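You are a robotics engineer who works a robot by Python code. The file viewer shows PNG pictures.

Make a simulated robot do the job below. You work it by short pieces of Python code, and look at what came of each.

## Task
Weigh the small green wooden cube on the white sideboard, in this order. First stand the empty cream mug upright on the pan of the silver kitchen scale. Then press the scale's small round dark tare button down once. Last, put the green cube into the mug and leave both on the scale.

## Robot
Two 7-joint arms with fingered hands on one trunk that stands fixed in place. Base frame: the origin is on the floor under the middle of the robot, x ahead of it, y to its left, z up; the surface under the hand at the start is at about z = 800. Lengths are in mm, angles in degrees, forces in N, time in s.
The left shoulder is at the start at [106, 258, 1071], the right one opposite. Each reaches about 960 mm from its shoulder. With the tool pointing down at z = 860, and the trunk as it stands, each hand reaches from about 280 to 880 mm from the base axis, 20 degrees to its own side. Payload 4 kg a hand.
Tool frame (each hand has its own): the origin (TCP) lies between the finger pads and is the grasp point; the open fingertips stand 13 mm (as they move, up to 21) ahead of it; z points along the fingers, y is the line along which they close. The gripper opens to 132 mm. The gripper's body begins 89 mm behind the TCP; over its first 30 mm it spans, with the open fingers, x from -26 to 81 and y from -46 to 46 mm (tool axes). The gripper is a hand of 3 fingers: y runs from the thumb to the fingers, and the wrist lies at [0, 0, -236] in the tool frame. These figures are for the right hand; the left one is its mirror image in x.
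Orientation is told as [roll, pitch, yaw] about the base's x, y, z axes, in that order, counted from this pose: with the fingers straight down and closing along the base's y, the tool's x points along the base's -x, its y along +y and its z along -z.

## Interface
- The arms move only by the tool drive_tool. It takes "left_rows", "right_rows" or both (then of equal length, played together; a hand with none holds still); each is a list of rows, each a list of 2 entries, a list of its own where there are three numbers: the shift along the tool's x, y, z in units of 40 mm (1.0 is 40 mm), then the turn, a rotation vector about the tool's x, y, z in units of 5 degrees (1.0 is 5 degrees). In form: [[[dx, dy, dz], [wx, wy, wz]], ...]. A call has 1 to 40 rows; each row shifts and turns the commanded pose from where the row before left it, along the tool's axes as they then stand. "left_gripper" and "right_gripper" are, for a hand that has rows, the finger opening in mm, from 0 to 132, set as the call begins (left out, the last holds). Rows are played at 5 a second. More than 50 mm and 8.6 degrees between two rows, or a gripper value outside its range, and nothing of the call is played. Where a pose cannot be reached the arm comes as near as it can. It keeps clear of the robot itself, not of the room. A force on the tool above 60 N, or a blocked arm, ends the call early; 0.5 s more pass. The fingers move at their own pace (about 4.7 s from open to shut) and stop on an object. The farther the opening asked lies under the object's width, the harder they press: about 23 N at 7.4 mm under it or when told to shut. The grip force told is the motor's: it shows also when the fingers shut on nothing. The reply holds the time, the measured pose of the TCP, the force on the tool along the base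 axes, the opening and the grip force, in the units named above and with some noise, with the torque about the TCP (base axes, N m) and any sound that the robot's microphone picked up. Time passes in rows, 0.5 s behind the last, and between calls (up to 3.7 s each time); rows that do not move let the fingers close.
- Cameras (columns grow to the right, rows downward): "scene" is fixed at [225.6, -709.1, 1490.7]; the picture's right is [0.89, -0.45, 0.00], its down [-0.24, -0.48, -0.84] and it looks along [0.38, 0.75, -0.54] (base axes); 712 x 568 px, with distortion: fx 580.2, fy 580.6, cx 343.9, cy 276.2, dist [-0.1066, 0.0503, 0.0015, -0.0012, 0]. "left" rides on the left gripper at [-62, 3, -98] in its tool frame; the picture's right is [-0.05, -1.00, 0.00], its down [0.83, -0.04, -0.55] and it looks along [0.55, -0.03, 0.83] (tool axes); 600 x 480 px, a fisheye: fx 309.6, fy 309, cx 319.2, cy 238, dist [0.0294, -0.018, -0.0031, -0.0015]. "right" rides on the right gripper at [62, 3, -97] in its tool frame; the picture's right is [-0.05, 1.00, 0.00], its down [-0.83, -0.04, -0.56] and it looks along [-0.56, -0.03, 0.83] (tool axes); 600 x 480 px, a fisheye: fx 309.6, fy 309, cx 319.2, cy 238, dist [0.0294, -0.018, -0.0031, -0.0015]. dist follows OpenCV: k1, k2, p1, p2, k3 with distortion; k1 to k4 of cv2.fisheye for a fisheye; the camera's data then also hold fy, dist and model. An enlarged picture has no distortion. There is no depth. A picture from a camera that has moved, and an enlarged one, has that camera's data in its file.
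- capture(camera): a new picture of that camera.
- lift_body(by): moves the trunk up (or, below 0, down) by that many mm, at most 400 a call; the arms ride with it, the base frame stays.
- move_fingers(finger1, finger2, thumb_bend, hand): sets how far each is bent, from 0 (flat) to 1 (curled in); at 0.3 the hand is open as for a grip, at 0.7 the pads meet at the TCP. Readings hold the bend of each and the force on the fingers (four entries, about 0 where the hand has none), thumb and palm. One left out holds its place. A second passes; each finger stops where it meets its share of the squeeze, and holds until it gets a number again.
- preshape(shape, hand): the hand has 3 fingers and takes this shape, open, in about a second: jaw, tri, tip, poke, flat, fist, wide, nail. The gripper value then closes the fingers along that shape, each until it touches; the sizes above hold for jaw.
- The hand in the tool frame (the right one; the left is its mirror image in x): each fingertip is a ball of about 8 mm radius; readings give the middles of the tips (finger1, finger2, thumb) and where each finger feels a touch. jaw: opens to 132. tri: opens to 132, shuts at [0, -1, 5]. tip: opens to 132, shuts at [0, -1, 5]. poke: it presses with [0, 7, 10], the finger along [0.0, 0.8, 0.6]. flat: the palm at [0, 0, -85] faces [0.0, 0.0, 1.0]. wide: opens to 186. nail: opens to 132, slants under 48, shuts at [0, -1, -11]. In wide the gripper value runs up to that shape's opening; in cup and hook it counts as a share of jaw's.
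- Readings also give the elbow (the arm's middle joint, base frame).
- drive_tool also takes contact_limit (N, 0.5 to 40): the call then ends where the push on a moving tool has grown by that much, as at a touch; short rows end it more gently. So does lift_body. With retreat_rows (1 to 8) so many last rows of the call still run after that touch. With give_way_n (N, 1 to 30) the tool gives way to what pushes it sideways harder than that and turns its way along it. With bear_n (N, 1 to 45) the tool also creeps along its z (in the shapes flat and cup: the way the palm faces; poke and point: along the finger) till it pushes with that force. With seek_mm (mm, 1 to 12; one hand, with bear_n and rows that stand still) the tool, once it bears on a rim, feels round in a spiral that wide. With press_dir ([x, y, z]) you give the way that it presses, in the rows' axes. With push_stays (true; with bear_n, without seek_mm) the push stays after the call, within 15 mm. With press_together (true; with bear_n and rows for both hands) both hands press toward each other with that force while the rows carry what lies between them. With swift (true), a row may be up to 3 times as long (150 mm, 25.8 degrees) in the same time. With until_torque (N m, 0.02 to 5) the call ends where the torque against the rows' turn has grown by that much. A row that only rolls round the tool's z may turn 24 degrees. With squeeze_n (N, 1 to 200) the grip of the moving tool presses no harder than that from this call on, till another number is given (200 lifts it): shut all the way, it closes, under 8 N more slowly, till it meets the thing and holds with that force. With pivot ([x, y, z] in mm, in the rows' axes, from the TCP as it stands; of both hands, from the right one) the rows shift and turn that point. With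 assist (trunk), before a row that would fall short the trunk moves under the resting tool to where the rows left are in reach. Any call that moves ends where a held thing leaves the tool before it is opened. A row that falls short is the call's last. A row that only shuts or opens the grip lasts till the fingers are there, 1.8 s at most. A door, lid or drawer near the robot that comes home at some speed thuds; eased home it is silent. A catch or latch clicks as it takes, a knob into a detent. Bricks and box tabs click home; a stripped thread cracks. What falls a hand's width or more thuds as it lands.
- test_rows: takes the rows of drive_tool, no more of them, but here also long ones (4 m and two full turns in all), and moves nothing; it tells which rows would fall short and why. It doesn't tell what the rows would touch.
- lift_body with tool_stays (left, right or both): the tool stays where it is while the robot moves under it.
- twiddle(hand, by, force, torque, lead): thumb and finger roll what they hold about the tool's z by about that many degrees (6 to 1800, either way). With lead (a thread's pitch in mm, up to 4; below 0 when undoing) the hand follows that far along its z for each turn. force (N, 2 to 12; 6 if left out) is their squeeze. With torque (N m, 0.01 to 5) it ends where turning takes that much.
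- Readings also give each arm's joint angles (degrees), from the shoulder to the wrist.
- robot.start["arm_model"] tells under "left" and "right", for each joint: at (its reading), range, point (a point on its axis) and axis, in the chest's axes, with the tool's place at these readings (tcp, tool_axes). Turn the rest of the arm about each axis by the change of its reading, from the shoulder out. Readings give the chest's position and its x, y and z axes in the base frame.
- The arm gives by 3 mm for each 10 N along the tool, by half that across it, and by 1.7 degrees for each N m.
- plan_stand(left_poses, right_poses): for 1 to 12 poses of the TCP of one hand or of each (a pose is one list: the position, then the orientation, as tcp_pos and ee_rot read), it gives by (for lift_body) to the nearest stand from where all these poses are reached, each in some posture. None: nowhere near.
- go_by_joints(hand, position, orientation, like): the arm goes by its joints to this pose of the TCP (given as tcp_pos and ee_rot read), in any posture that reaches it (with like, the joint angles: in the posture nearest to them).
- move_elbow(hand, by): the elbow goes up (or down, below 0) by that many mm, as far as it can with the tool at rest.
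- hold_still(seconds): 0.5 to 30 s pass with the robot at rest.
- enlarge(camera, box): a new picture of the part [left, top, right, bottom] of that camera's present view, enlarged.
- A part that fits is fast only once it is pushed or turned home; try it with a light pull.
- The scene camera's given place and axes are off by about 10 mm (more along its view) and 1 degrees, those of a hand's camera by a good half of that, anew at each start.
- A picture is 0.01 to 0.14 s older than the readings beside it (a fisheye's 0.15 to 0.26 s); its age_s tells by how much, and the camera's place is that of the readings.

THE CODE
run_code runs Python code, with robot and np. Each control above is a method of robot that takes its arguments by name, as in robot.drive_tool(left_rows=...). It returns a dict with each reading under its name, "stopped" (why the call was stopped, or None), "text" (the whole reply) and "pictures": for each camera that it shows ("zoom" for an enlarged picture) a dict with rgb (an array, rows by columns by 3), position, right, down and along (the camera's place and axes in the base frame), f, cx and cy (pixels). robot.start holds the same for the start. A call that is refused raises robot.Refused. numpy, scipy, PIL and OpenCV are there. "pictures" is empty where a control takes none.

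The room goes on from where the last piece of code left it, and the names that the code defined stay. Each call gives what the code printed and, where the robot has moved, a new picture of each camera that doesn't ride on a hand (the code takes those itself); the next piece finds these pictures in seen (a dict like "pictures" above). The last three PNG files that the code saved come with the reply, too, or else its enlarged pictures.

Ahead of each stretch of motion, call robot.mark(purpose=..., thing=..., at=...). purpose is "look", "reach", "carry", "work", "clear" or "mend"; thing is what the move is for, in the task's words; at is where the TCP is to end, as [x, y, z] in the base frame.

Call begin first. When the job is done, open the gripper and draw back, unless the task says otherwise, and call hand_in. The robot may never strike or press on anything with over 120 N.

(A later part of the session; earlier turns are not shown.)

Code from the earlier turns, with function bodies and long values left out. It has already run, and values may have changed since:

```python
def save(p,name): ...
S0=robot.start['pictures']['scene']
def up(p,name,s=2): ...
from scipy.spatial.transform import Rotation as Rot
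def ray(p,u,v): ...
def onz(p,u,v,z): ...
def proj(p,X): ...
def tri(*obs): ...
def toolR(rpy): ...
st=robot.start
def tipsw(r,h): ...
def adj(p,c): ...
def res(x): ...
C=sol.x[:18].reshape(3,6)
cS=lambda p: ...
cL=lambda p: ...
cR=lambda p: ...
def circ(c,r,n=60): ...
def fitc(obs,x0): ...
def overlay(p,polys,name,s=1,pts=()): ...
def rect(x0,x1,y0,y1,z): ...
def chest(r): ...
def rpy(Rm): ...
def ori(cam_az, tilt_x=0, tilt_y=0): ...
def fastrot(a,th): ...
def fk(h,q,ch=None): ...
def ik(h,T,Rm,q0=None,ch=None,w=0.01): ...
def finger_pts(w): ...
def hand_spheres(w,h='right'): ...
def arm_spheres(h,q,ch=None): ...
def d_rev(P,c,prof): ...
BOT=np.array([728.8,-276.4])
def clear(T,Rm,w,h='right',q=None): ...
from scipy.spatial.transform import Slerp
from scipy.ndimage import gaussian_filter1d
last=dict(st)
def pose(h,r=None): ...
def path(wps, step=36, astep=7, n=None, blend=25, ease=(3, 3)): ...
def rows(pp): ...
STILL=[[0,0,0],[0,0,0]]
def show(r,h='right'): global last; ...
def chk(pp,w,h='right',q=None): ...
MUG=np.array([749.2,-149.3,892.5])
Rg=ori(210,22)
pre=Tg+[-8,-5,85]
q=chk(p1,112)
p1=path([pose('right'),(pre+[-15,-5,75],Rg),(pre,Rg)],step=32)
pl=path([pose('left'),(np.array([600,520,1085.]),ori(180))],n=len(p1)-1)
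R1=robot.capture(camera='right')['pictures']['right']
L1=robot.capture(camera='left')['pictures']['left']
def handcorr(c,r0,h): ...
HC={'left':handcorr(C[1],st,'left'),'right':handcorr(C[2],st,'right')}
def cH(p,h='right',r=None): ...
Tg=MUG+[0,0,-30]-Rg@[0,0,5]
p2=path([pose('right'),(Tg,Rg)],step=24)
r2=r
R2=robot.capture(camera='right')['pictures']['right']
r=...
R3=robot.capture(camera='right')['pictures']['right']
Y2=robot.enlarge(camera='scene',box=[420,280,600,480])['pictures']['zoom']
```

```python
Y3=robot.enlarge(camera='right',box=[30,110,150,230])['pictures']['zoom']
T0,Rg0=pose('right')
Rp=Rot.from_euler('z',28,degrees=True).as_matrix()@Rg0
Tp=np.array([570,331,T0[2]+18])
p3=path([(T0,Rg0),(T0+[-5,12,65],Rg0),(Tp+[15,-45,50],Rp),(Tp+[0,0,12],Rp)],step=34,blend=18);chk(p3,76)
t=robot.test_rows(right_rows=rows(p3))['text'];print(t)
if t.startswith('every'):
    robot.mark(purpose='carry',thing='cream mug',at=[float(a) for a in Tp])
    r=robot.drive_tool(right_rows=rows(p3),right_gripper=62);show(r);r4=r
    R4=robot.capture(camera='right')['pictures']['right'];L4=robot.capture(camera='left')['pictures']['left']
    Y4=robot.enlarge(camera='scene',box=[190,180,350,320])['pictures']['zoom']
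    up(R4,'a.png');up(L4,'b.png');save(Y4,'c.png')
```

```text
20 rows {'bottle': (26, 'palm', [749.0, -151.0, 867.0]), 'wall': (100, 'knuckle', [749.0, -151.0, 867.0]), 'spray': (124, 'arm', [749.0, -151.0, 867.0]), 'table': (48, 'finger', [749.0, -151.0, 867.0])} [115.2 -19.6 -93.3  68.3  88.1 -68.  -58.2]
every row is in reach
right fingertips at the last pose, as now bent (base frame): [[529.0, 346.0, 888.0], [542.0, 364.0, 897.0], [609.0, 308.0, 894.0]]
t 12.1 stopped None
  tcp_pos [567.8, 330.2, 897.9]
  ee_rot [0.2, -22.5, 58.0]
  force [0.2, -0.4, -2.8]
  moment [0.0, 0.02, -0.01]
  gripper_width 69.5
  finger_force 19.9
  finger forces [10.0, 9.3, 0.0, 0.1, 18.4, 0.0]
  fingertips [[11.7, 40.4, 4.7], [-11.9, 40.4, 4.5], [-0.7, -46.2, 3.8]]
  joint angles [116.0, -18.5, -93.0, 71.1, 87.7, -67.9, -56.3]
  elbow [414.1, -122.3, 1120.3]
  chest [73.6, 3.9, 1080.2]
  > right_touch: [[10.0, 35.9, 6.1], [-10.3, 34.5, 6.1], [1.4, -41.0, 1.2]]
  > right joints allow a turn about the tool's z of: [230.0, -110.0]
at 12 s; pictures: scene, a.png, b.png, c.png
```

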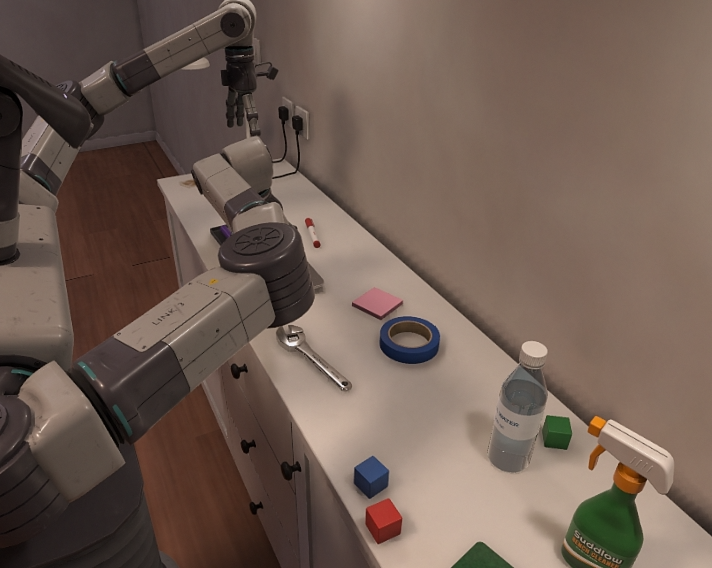

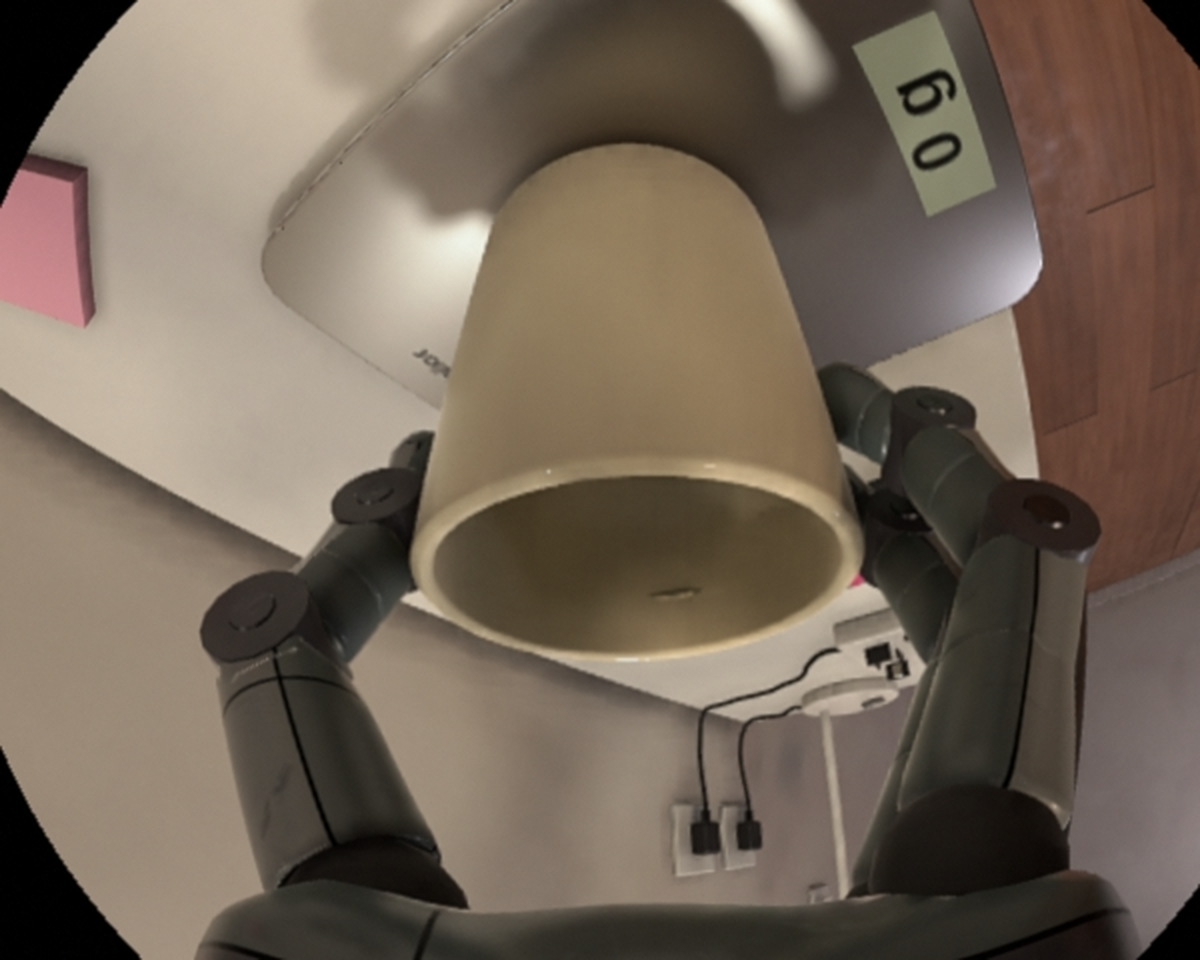

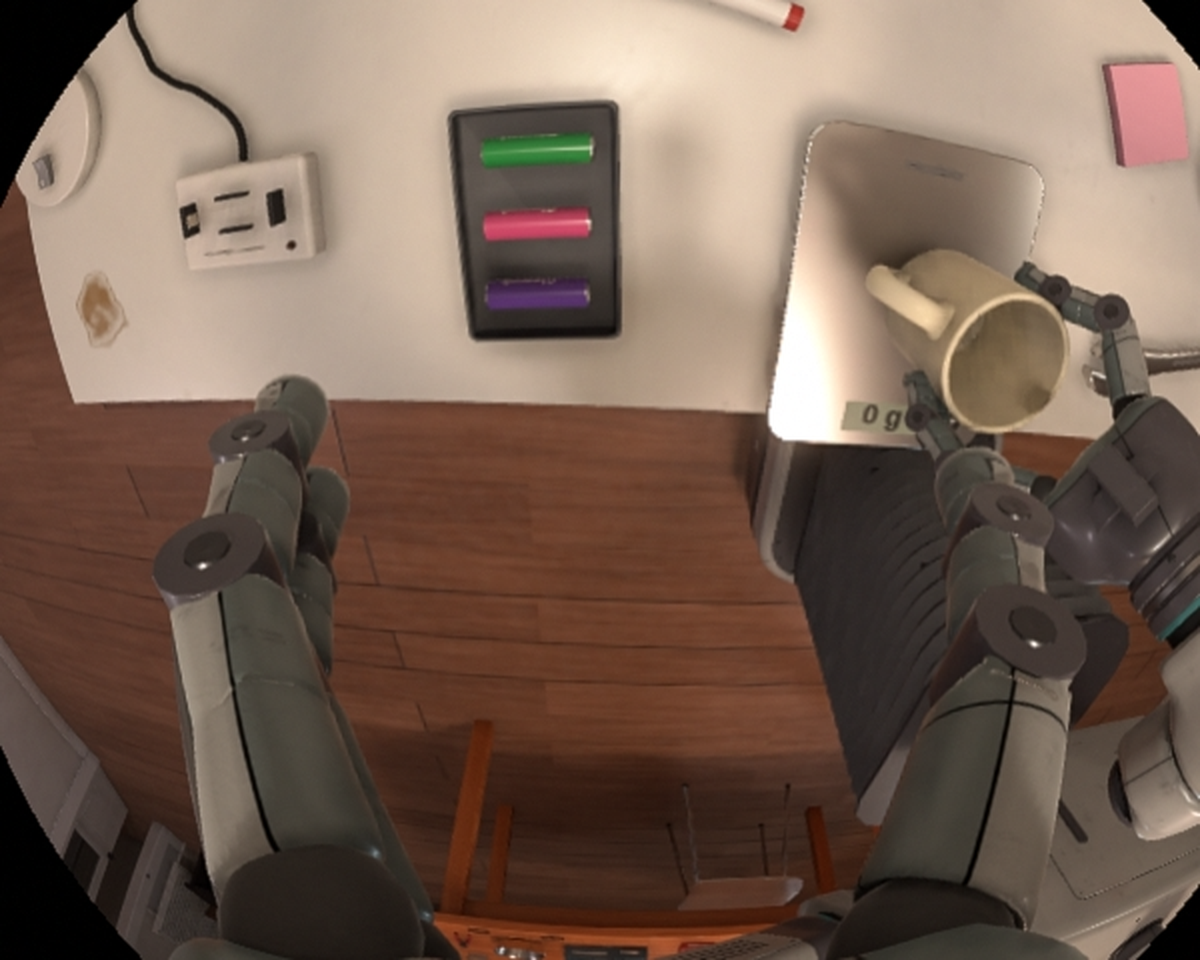

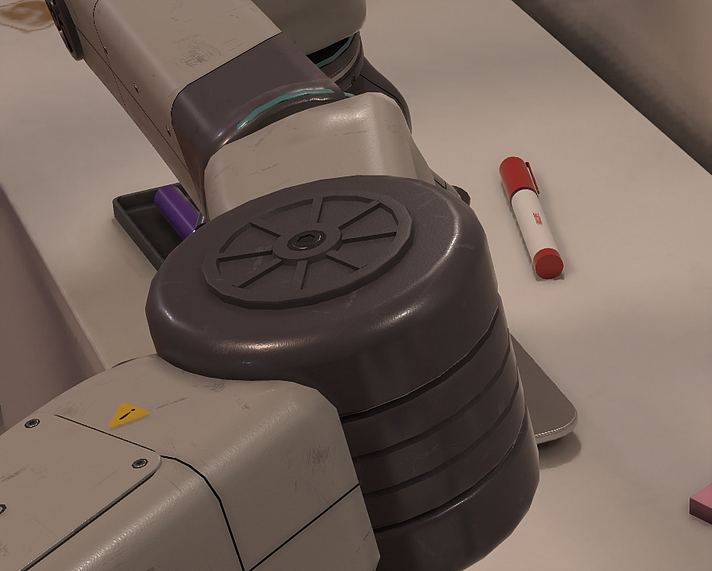

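```python
def line(d,n,h='right'):
    T,Rm=pose(h);return [[[float(a) for a in Rm.T@np.array(d,float)/n/40],[0,0,0]]]*n
r=robot.drive_tool(right_rows=line([0,0,-9],2)+line([0,0,-12],6),contact_limit=3);show(r);r5=r
R5=robot.capture(camera='right')['pictures']['right'];up(R5,'a.png')
Y5=robot.enlarge(camera='left',box=[380,60,600,300])['pictures']['zoom'];up(Y5,'b.png')
```

```text
t 13.7 stopped stopped in row 6 (right hand): the force on the tool changed by as much as was asked; the commanded pose now lies on the row's line, as far along as the tool got
  tcp_pos [569.4, 329.8, 884.9]
  ee_rot [0.2, -22.5, 58.0]
  force [-0.1, 0.1, -3.0]
  moment [0.01, -0.01, 0.01]
  gripper_width 69.5
  finger_force 20.4
  finger forces [10.2, 9.4, 0.0, 0.0, 18.7, 0.1]
  fingertips [[11.7, 40.4, 4.7], [-11.9, 40.4, 4.5], [-0.7, -46.2, 3.8]]
  joint angles [114.7, -18.4, -93.9, 71.1, 86.7, -67.1, -56.1]
  elbow [414.2, -122.5, 1112.4]
  chest [73.6, 3.8, 1080.1]
  > right_touch: [[10.3, 35.5, 6.2], [-10.0, 34.5, 5.0], [1.9, -40.7, 1.4]]
  > right joints allow a turn about the tool's z of: [230.0, -110.0]
  > stopped in row 6 (right hand): the force on the tool changed by as much as was asked; the commanded pose now lies on the row's line, as far along as the tool got
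at 14 s; pictures: scene, a.png, b.png
```

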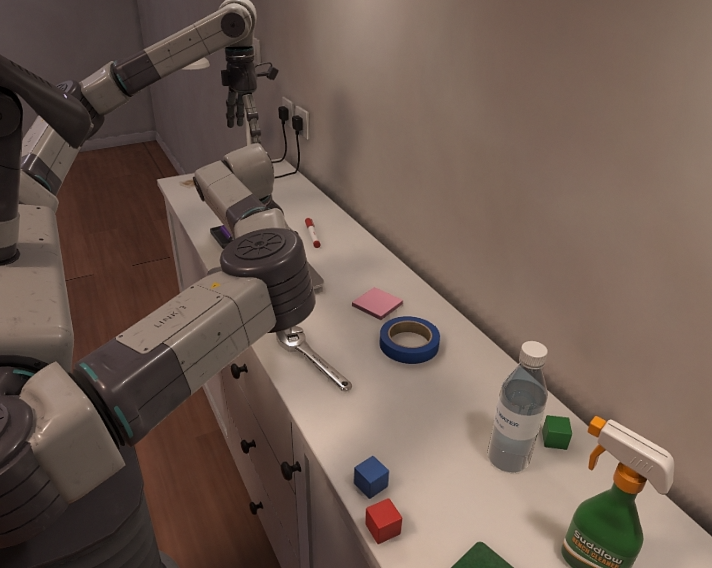

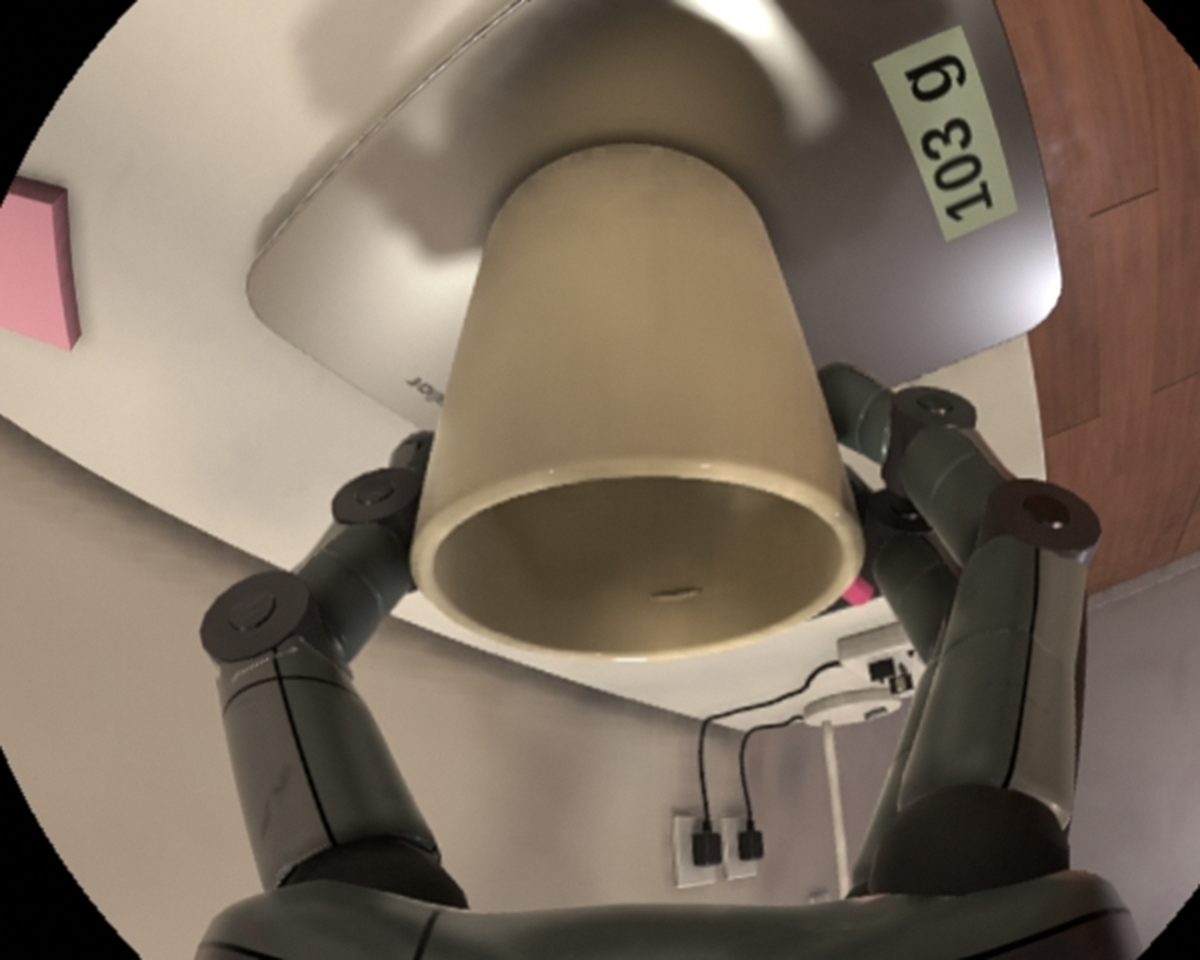

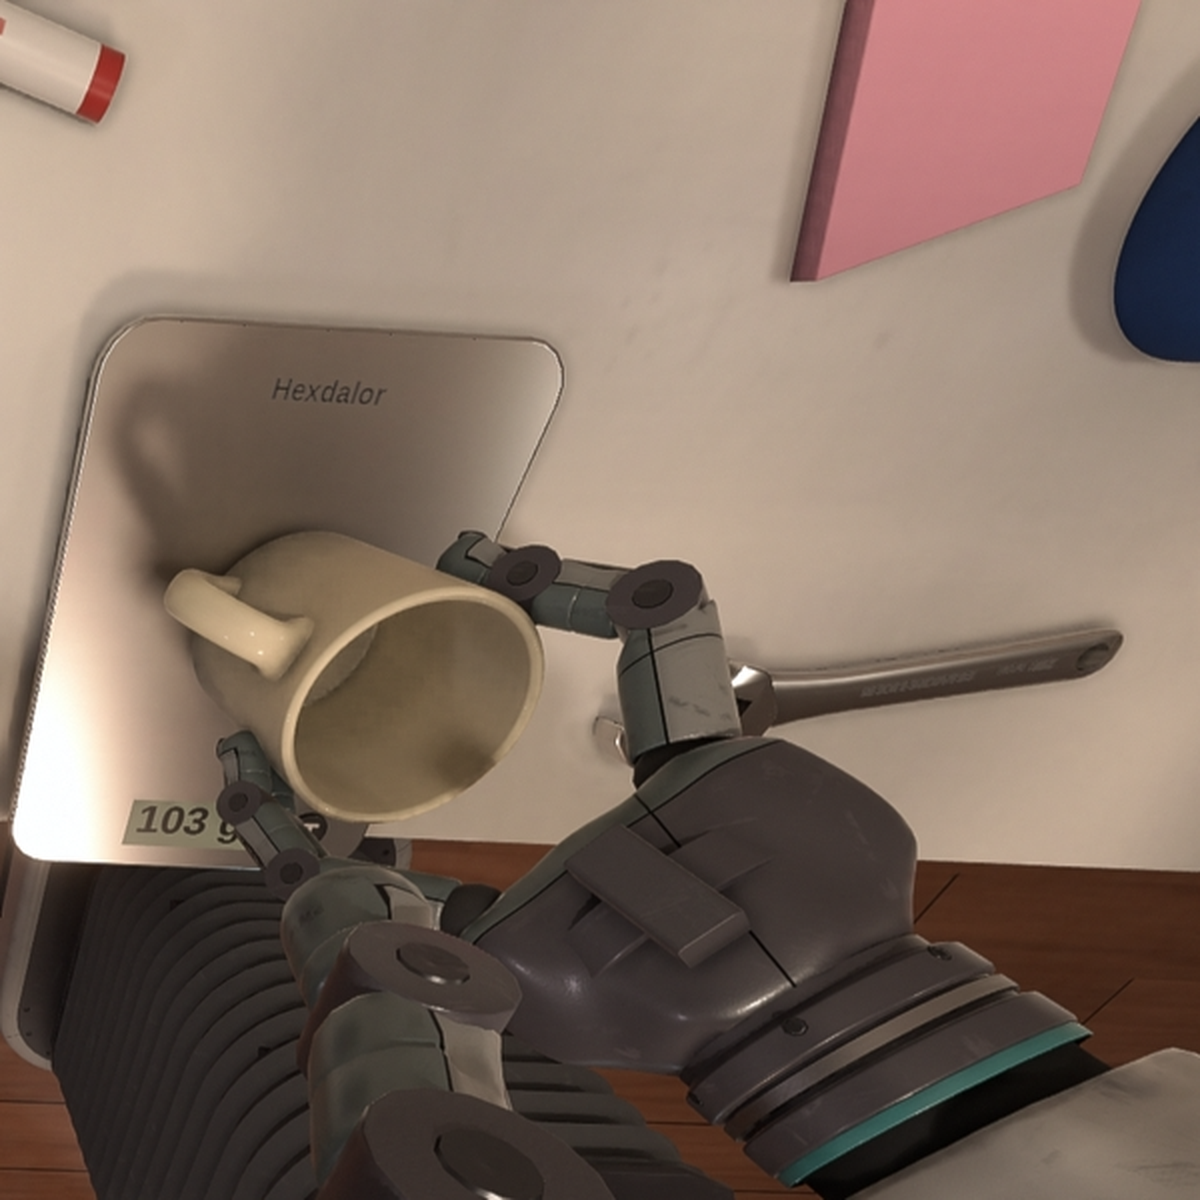

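```python
BTN=np.array([476.7,286.4,817])
T0,Rp=pose('right')
Rb=ori(238,18,0)
Tb=BTN+[0,0,62]
p4=path([(T0,Rp),(T0+[-27,-43,25],Rp),(Tb,Rb)],step=26,blend=15)
t=robot.test_rows(right_rows=rows(p4)+rows([(Tb,Rb),(Tb-[0,0,55],Rb)]))['text'];print(t)
robot.mark(purpose='clear',thing='cream mug',at=[float(a) for a in Tb])
r=robot.drive_tool(right_rows=line([0,0,-0.6],4),right_gripper=104);show(r)
if r['right_gripper_width']>98 and t.startswith('every'):
    r=robot.drive_tool(right_rows=rows(p4));show(r);r6=r
    R6=robot.capture(camera='right')['pictures']['right']
    overlay(cH(R6),[circ(BTN,8.5)],'a.png',2,pts=tipsw(r,'right'))
    Y6=robot.enlarge(camera='left',box=[380,60,600,300])['pictures']['zoom'];up(Y6,'b.png')
```

```text
every row is in reach
right fingertips at the last pose, as now bent (base frame): [[437.0, 301.0, 816.0], [450.0, 320.0, 823.0], [516.0, 264.0, 821.0]]
t 16.1 stopped None
  tcp_pos [569.5, 330.6, 884.3]
  ee_rot [0.2, -22.6, 58.0]
  force [-0.5, 0.5, -0.4]
  moment [-0.02, 0.07, 0.01]
  gripper_width 103.9
  finger_force 0.0
  finger forces [0.0, 0.0, 0.0, 0.0, 0.0, 0.0]
  fingertips [[12.3, 60.0, 6.2], [-12.6, 58.9, 6.9], [-0.1, -61.6, 4.5]]
  joint angles [114.5, -18.4, -94.0, 71.1, 86.5, -66.9, -56.1]
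  elbow [417.6, -120.3, 1112.2]
  chest [73.3, 3.7, 1080.2]
  > right joints allow a turn about the tool's z of: [230.0, -110.0]
t 18.1 stopped None
  tcp_pos [475.8, 287.8, 879.2]
  ee_rot [-0.5, -17.7, 58.1]
  force [0.2, 0.3, 0.1]
  moment [-0.01, 0.03, 0.0]
  gripper_width 103.9
  finger_force 0.1
  finger forces [0.0, 0.0, 0.0, 0.0, 0.1, 0.0]
  fingertips [[12.3, 60.0, 6.2], [-12.6, 58.9, 6.9], [-0.1, -61.6, 4.5]]
  joint angles [117.2, -11.6, -94.1, 93.0, 86.0, -71.5, -41.4]
  elbow [427.3, -160.2, 1129.5]
  chest [72.9, 3.1, 1082.6]
  > right joints allow a turn about the tool's z of: [210.0, -130.0]
at 18 s; pictures: scene, a.png, b.png
```

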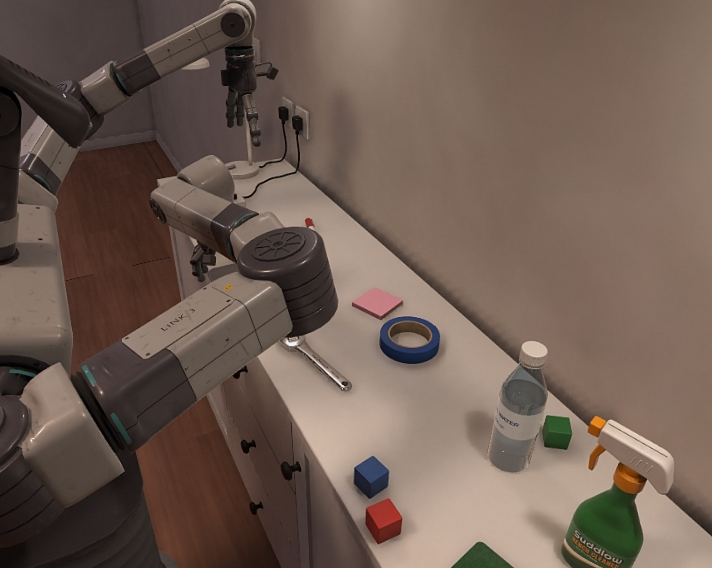

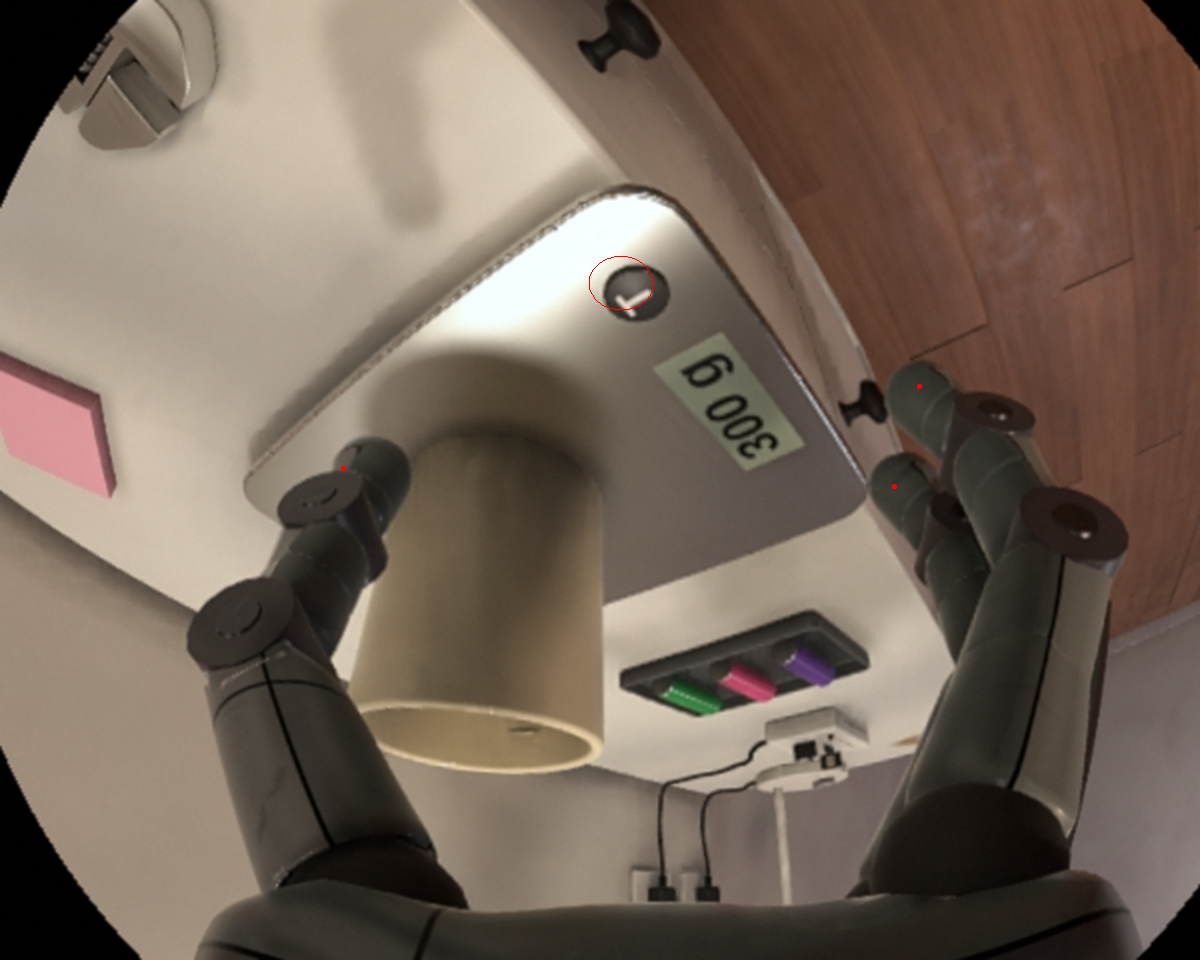

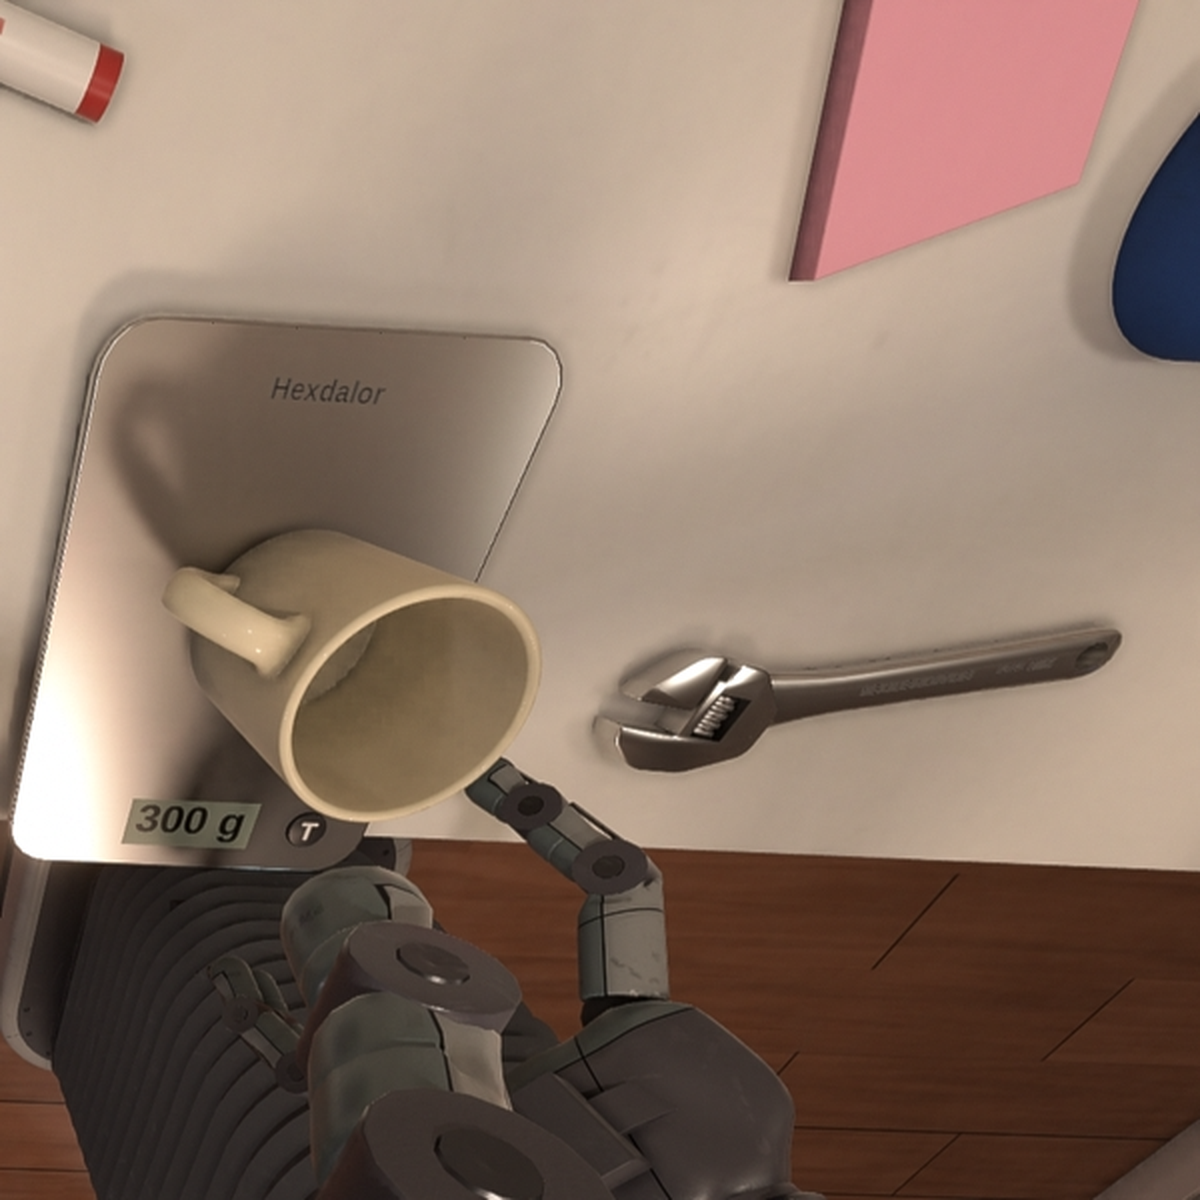

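```python
Y6r=robot.enlarge(camera='right',box=[270,100,430,260])['pictures']['zoom']
robot.mark(purpose='reach',thing='tare button',at=[476,287,830])
r=robot.preshape(shape='poke',hand='right');show(r);r7=r
R7=robot.capture(camera='right')['pictures']['right']
overlay(cH(R7),[circ(BTN,8.5)],'a.png',2,pts=tipsw(r,'right'))
Y7=robot.enlarge(camera='left',box=[380,60,600,300])['pictures']['zoom'];overlay(cH(Y7,'left'),[circ(BTN,8.5)],'b.png',2,pts=tipsw(r,'right'))
save(Y6r,'c.png')
```

```text
t 19.7 stopped None
  tcp_pos [476.2, 287.5, 879.5]
  ee_rot [-0.5, -17.7, 58.1]
  force [-0.1, -0.5, 1.1]
  moment [-0.01, 0.01, 0.01]
  gripper_width 0.0
  finger_force 0.1
  finger forces [0.1, 0.0, 0.0, 0.0, 0.0, 0.1]
  fingertips [[12.2, 15.5, -17.9], [-12.2, 14.5, -18.9], [-0.2, 25.0, -14.6]]
  joint angles [117.2, -11.5, -94.1, 92.9, 86.0, -71.5, -41.5]
  elbow [427.3, -160.2, 1129.5]
  chest [72.9, 3.0, 1082.6]
at 20 s; pictures: scene, a.png, b.png, c.png
```

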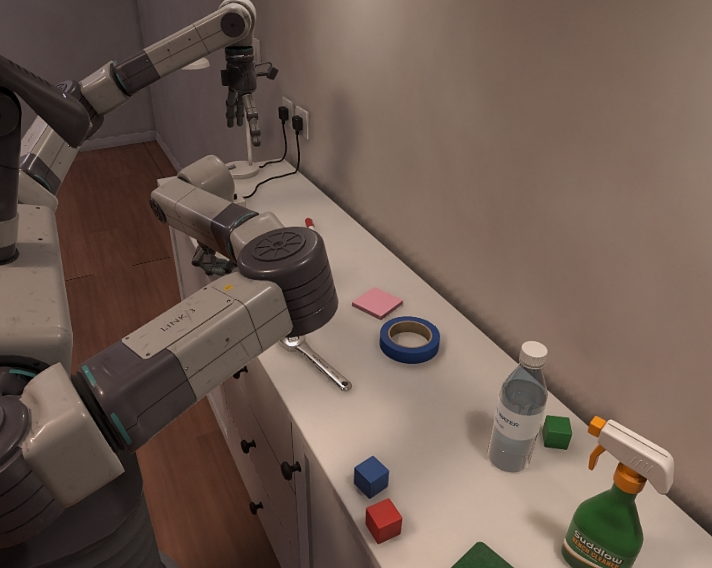

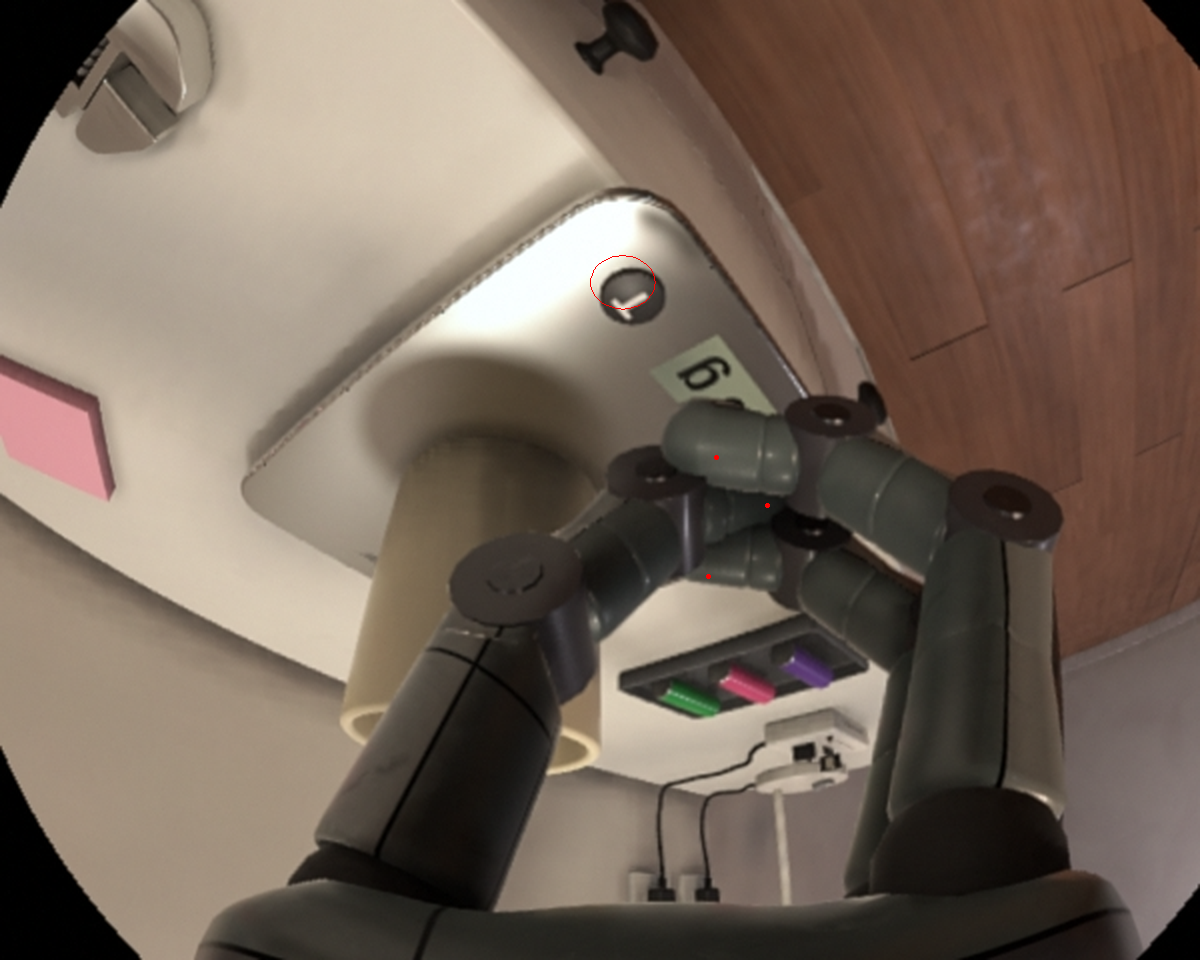

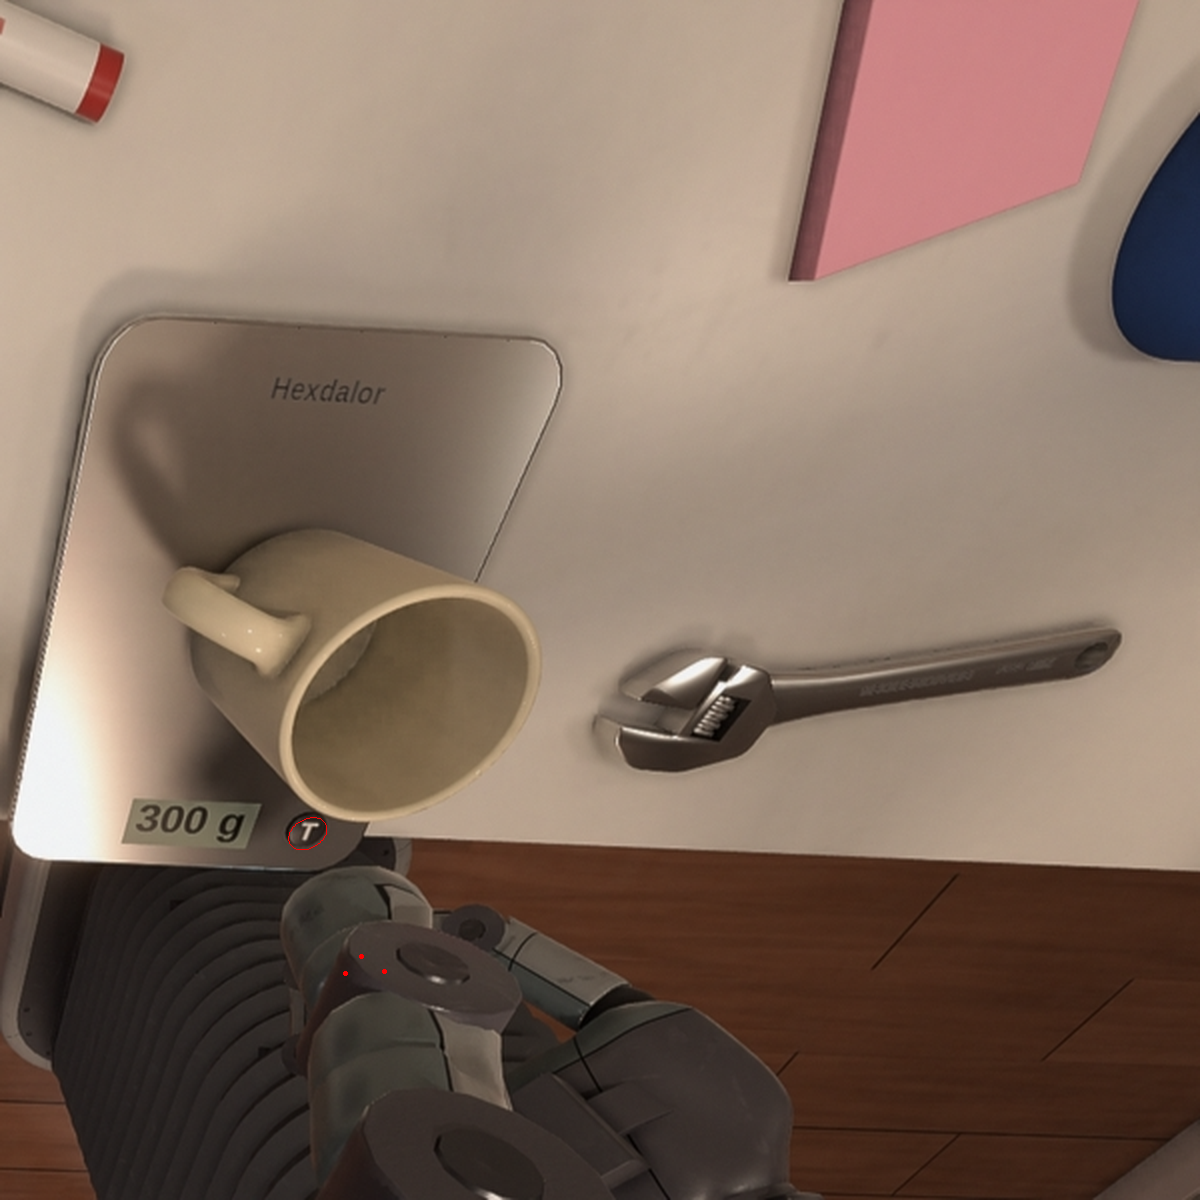

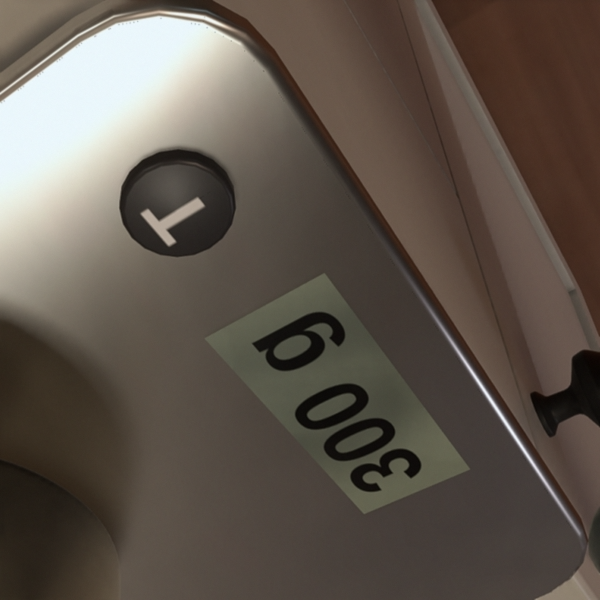

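```python
print(r7['text'])
c=robot.capture(camera='right');print(c['text']);print(c.keys())
up(c['pictures']['right'],'a.png')
Y8=robot.enlarge(camera='scene',box=[170,210,270,300])['pictures']['zoom'];save(Y8,'b.png')
```

```text
time_s: 19.7
left_tcp_pos: [598.7, 520.1, 1086.2]
left_ee_rot: [-0.1, 0.1, 0.1]
left_force: [0.0, -0.4, 0.3]
left_moment: [-0.04, -0.02, -0.01]
left_gripper_width: 131.8
left_finger_force: 0.1
left_shape: jaw
left_bend: [0.3, 0.3, 0.3]
left_finger forces: [0.0, 0.0, 0.0, 0.0, 0.0, 0.0]
left_fingertips: [[-11.6, 73.4, 4.3], [12.3, 74.5, 4.7], [0.0, -75.1, 4.8]]
left_joint angles: [143.1, 65.4, -99.7, 85.8, 103.6, -114.2, 112.1]
left_elbow: [242.6, 555.4, 1169.3]
right_tcp_pos: [476.2, 287.5, 879.5]
right_ee_rot: [-0.5, -17.7, 58.1]
right_force: [-0.1, -0.5, 1.1]
right_moment: [-0.01, 0.01, 0.01]
right_gripper_width: 0.0
right_finger_force: 0.1
right_shape: poke
right_bend: [0.73, 0.73, 1.0]
right_finger forces: [0.1, 0.0, 0.0, 0.0, 0.0, 0.1]
right_fingertips: [[12.2, 15.5, -17.9], [-12.2, 14.5, -18.9], [-0.2, 25.0, -14.6]]
right_joint angles: [117.2, -11.5, -94.1, 92.9, 86.0, -71.5, -41.5]
right_elbow: [427.3, -160.2, 1129.5]
trunk travel left (down, up): [-122.0, 339.0]
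chest position: [72.9, 3.0, 1082.6]
chest axes: [[0.9559, -0.0008, -0.2936], [0.0, 1.0, -0.0028], [0.2936, 0.0027, 0.9559]]
taken
dict_keys(['stopped', 'text', 'taken', 'pictures'])
at 20 s; pictures: a.png, b.png
```

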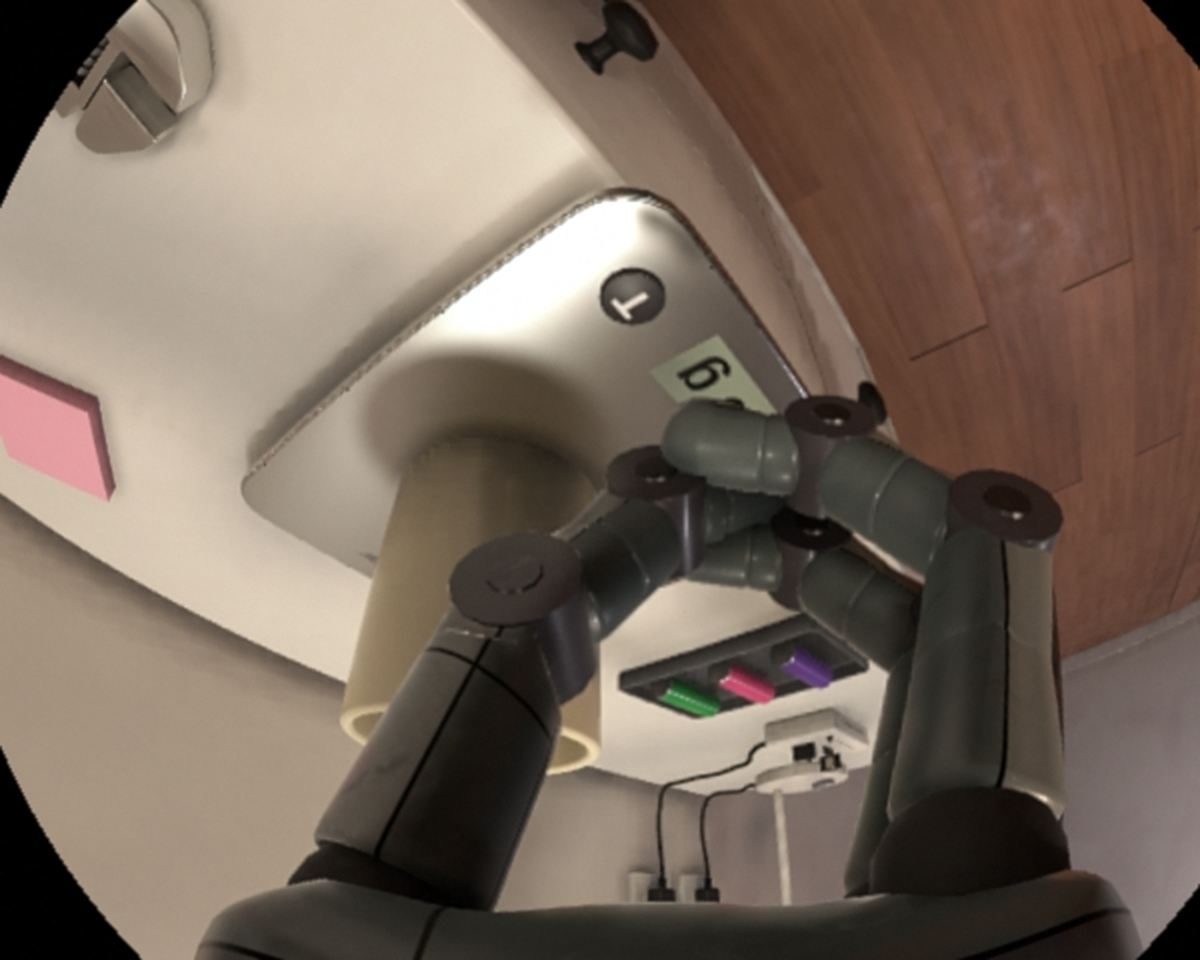

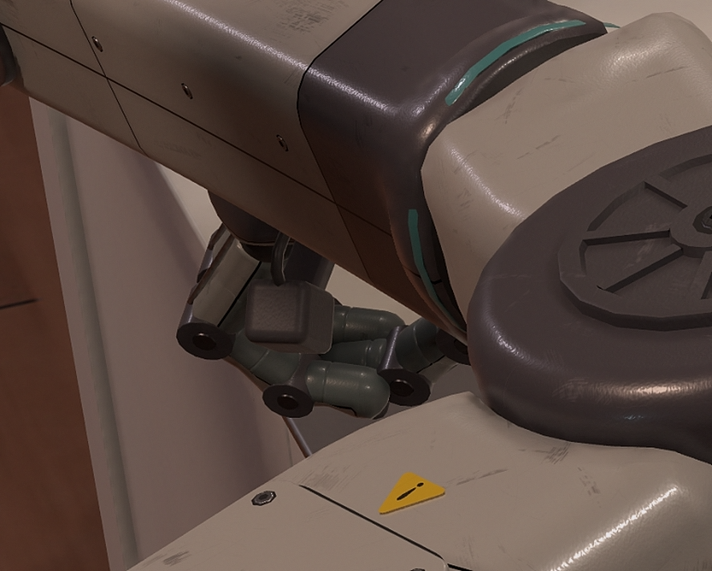

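```python
r=robot.hold_still(seconds=0.7);show(r);print(r['right_bend'])
c=robot.capture(camera='right');up(c['pictures']['right'],'a.png')
```

```text
t 20.4 stopped None
  tcp_pos [476.2, 287.5, 879.4]
  ee_rot [-0.5, -17.7, 58.1]
  force [-0.6, -0.4, -0.2]
  moment [-0.02, -0.04, 0.03]
  gripper_width 0.0
  finger_force 0.1
  finger forces [0.1, 0.0, 0.0, 0.1, 0.1, 0.0]
  fingertips [[11.6, 16.9, -20.1], [-12.2, 16.2, -20.9], [-0.4, 25.5, -17.8]]
  joint angles [117.2, -11.5, -94.1, 92.9, 86.0, -71.5, -41.5]
  elbow [427.3, -160.2, 1129.5]
  chest [72.9, 3.0, 1082.6]
[0.73, 0.73, 1.0]
at 20 s; pictures: scene, a.png
```

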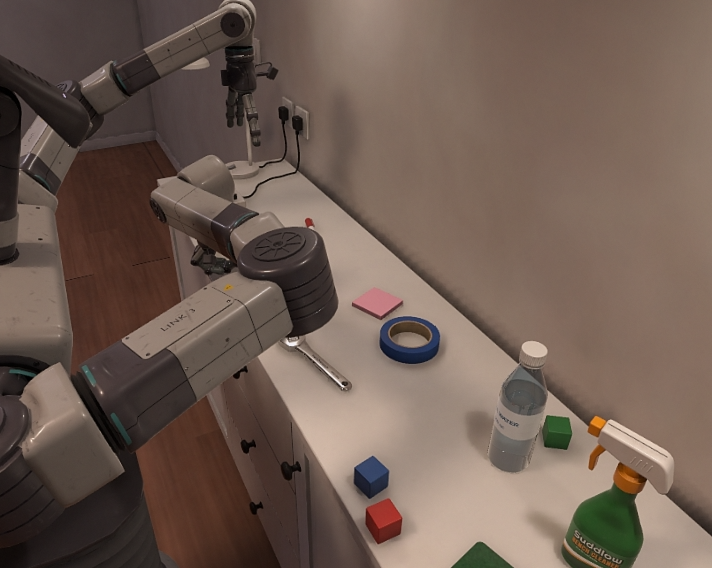

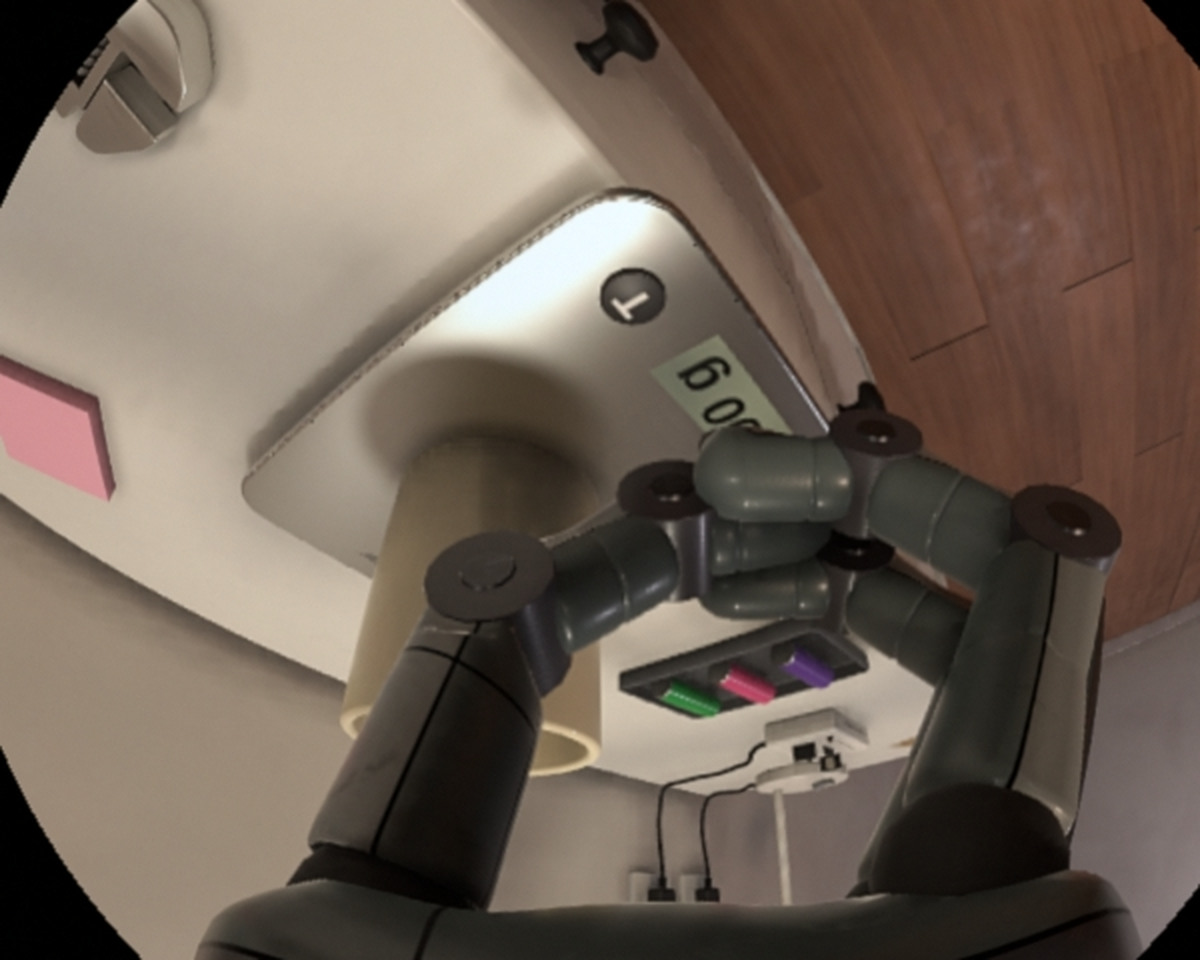

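```python
r=robot.move_fingers(thumb_bend=0.62,hand='right');show(r);print(r['right_bend'],r['right_shape']);r8=r
R8=robot.capture(camera='right')['pictures']['right']
overlay(cH(R8),[circ(BTN,8.5)],'a.png',2,pts=tipsw(r,'right'))
Y8=robot.enlarge(camera='scene',box=[170,210,270,300])['pictures']['zoom'];overlay(cS(Y8),[],'b.png',1,pts=tipsw(r,'right'))
```

```text
t 21.4 stopped None
  tcp_pos [476.2, 287.5, 879.4]
  ee_rot [-0.5, -17.7, 58.1]
  force [-1.8, -0.3, 0.2]
  moment [0.01, -0.03, 0.0]
  gripper_width 0.0
  finger_force 0.1
  finger forces [0.0, 0.0, 0.0, 0.0, 0.1, 0.0]
  fingertips [[11.3, 14.6, -23.6], [-12.1, 15.0, -23.7], [0.7, 23.4, -24.0]]
  joint angles [117.2, -11.5, -94.1, 92.9, 86.0, -71.5, -41.5]
  elbow [427.3, -160.2, 1129.5]
  chest [72.9, 3.0, 1082.6]
[0.75, 0.75, 0.97] fingers
at 21 s; pictures: scene, a.png, b.png
```

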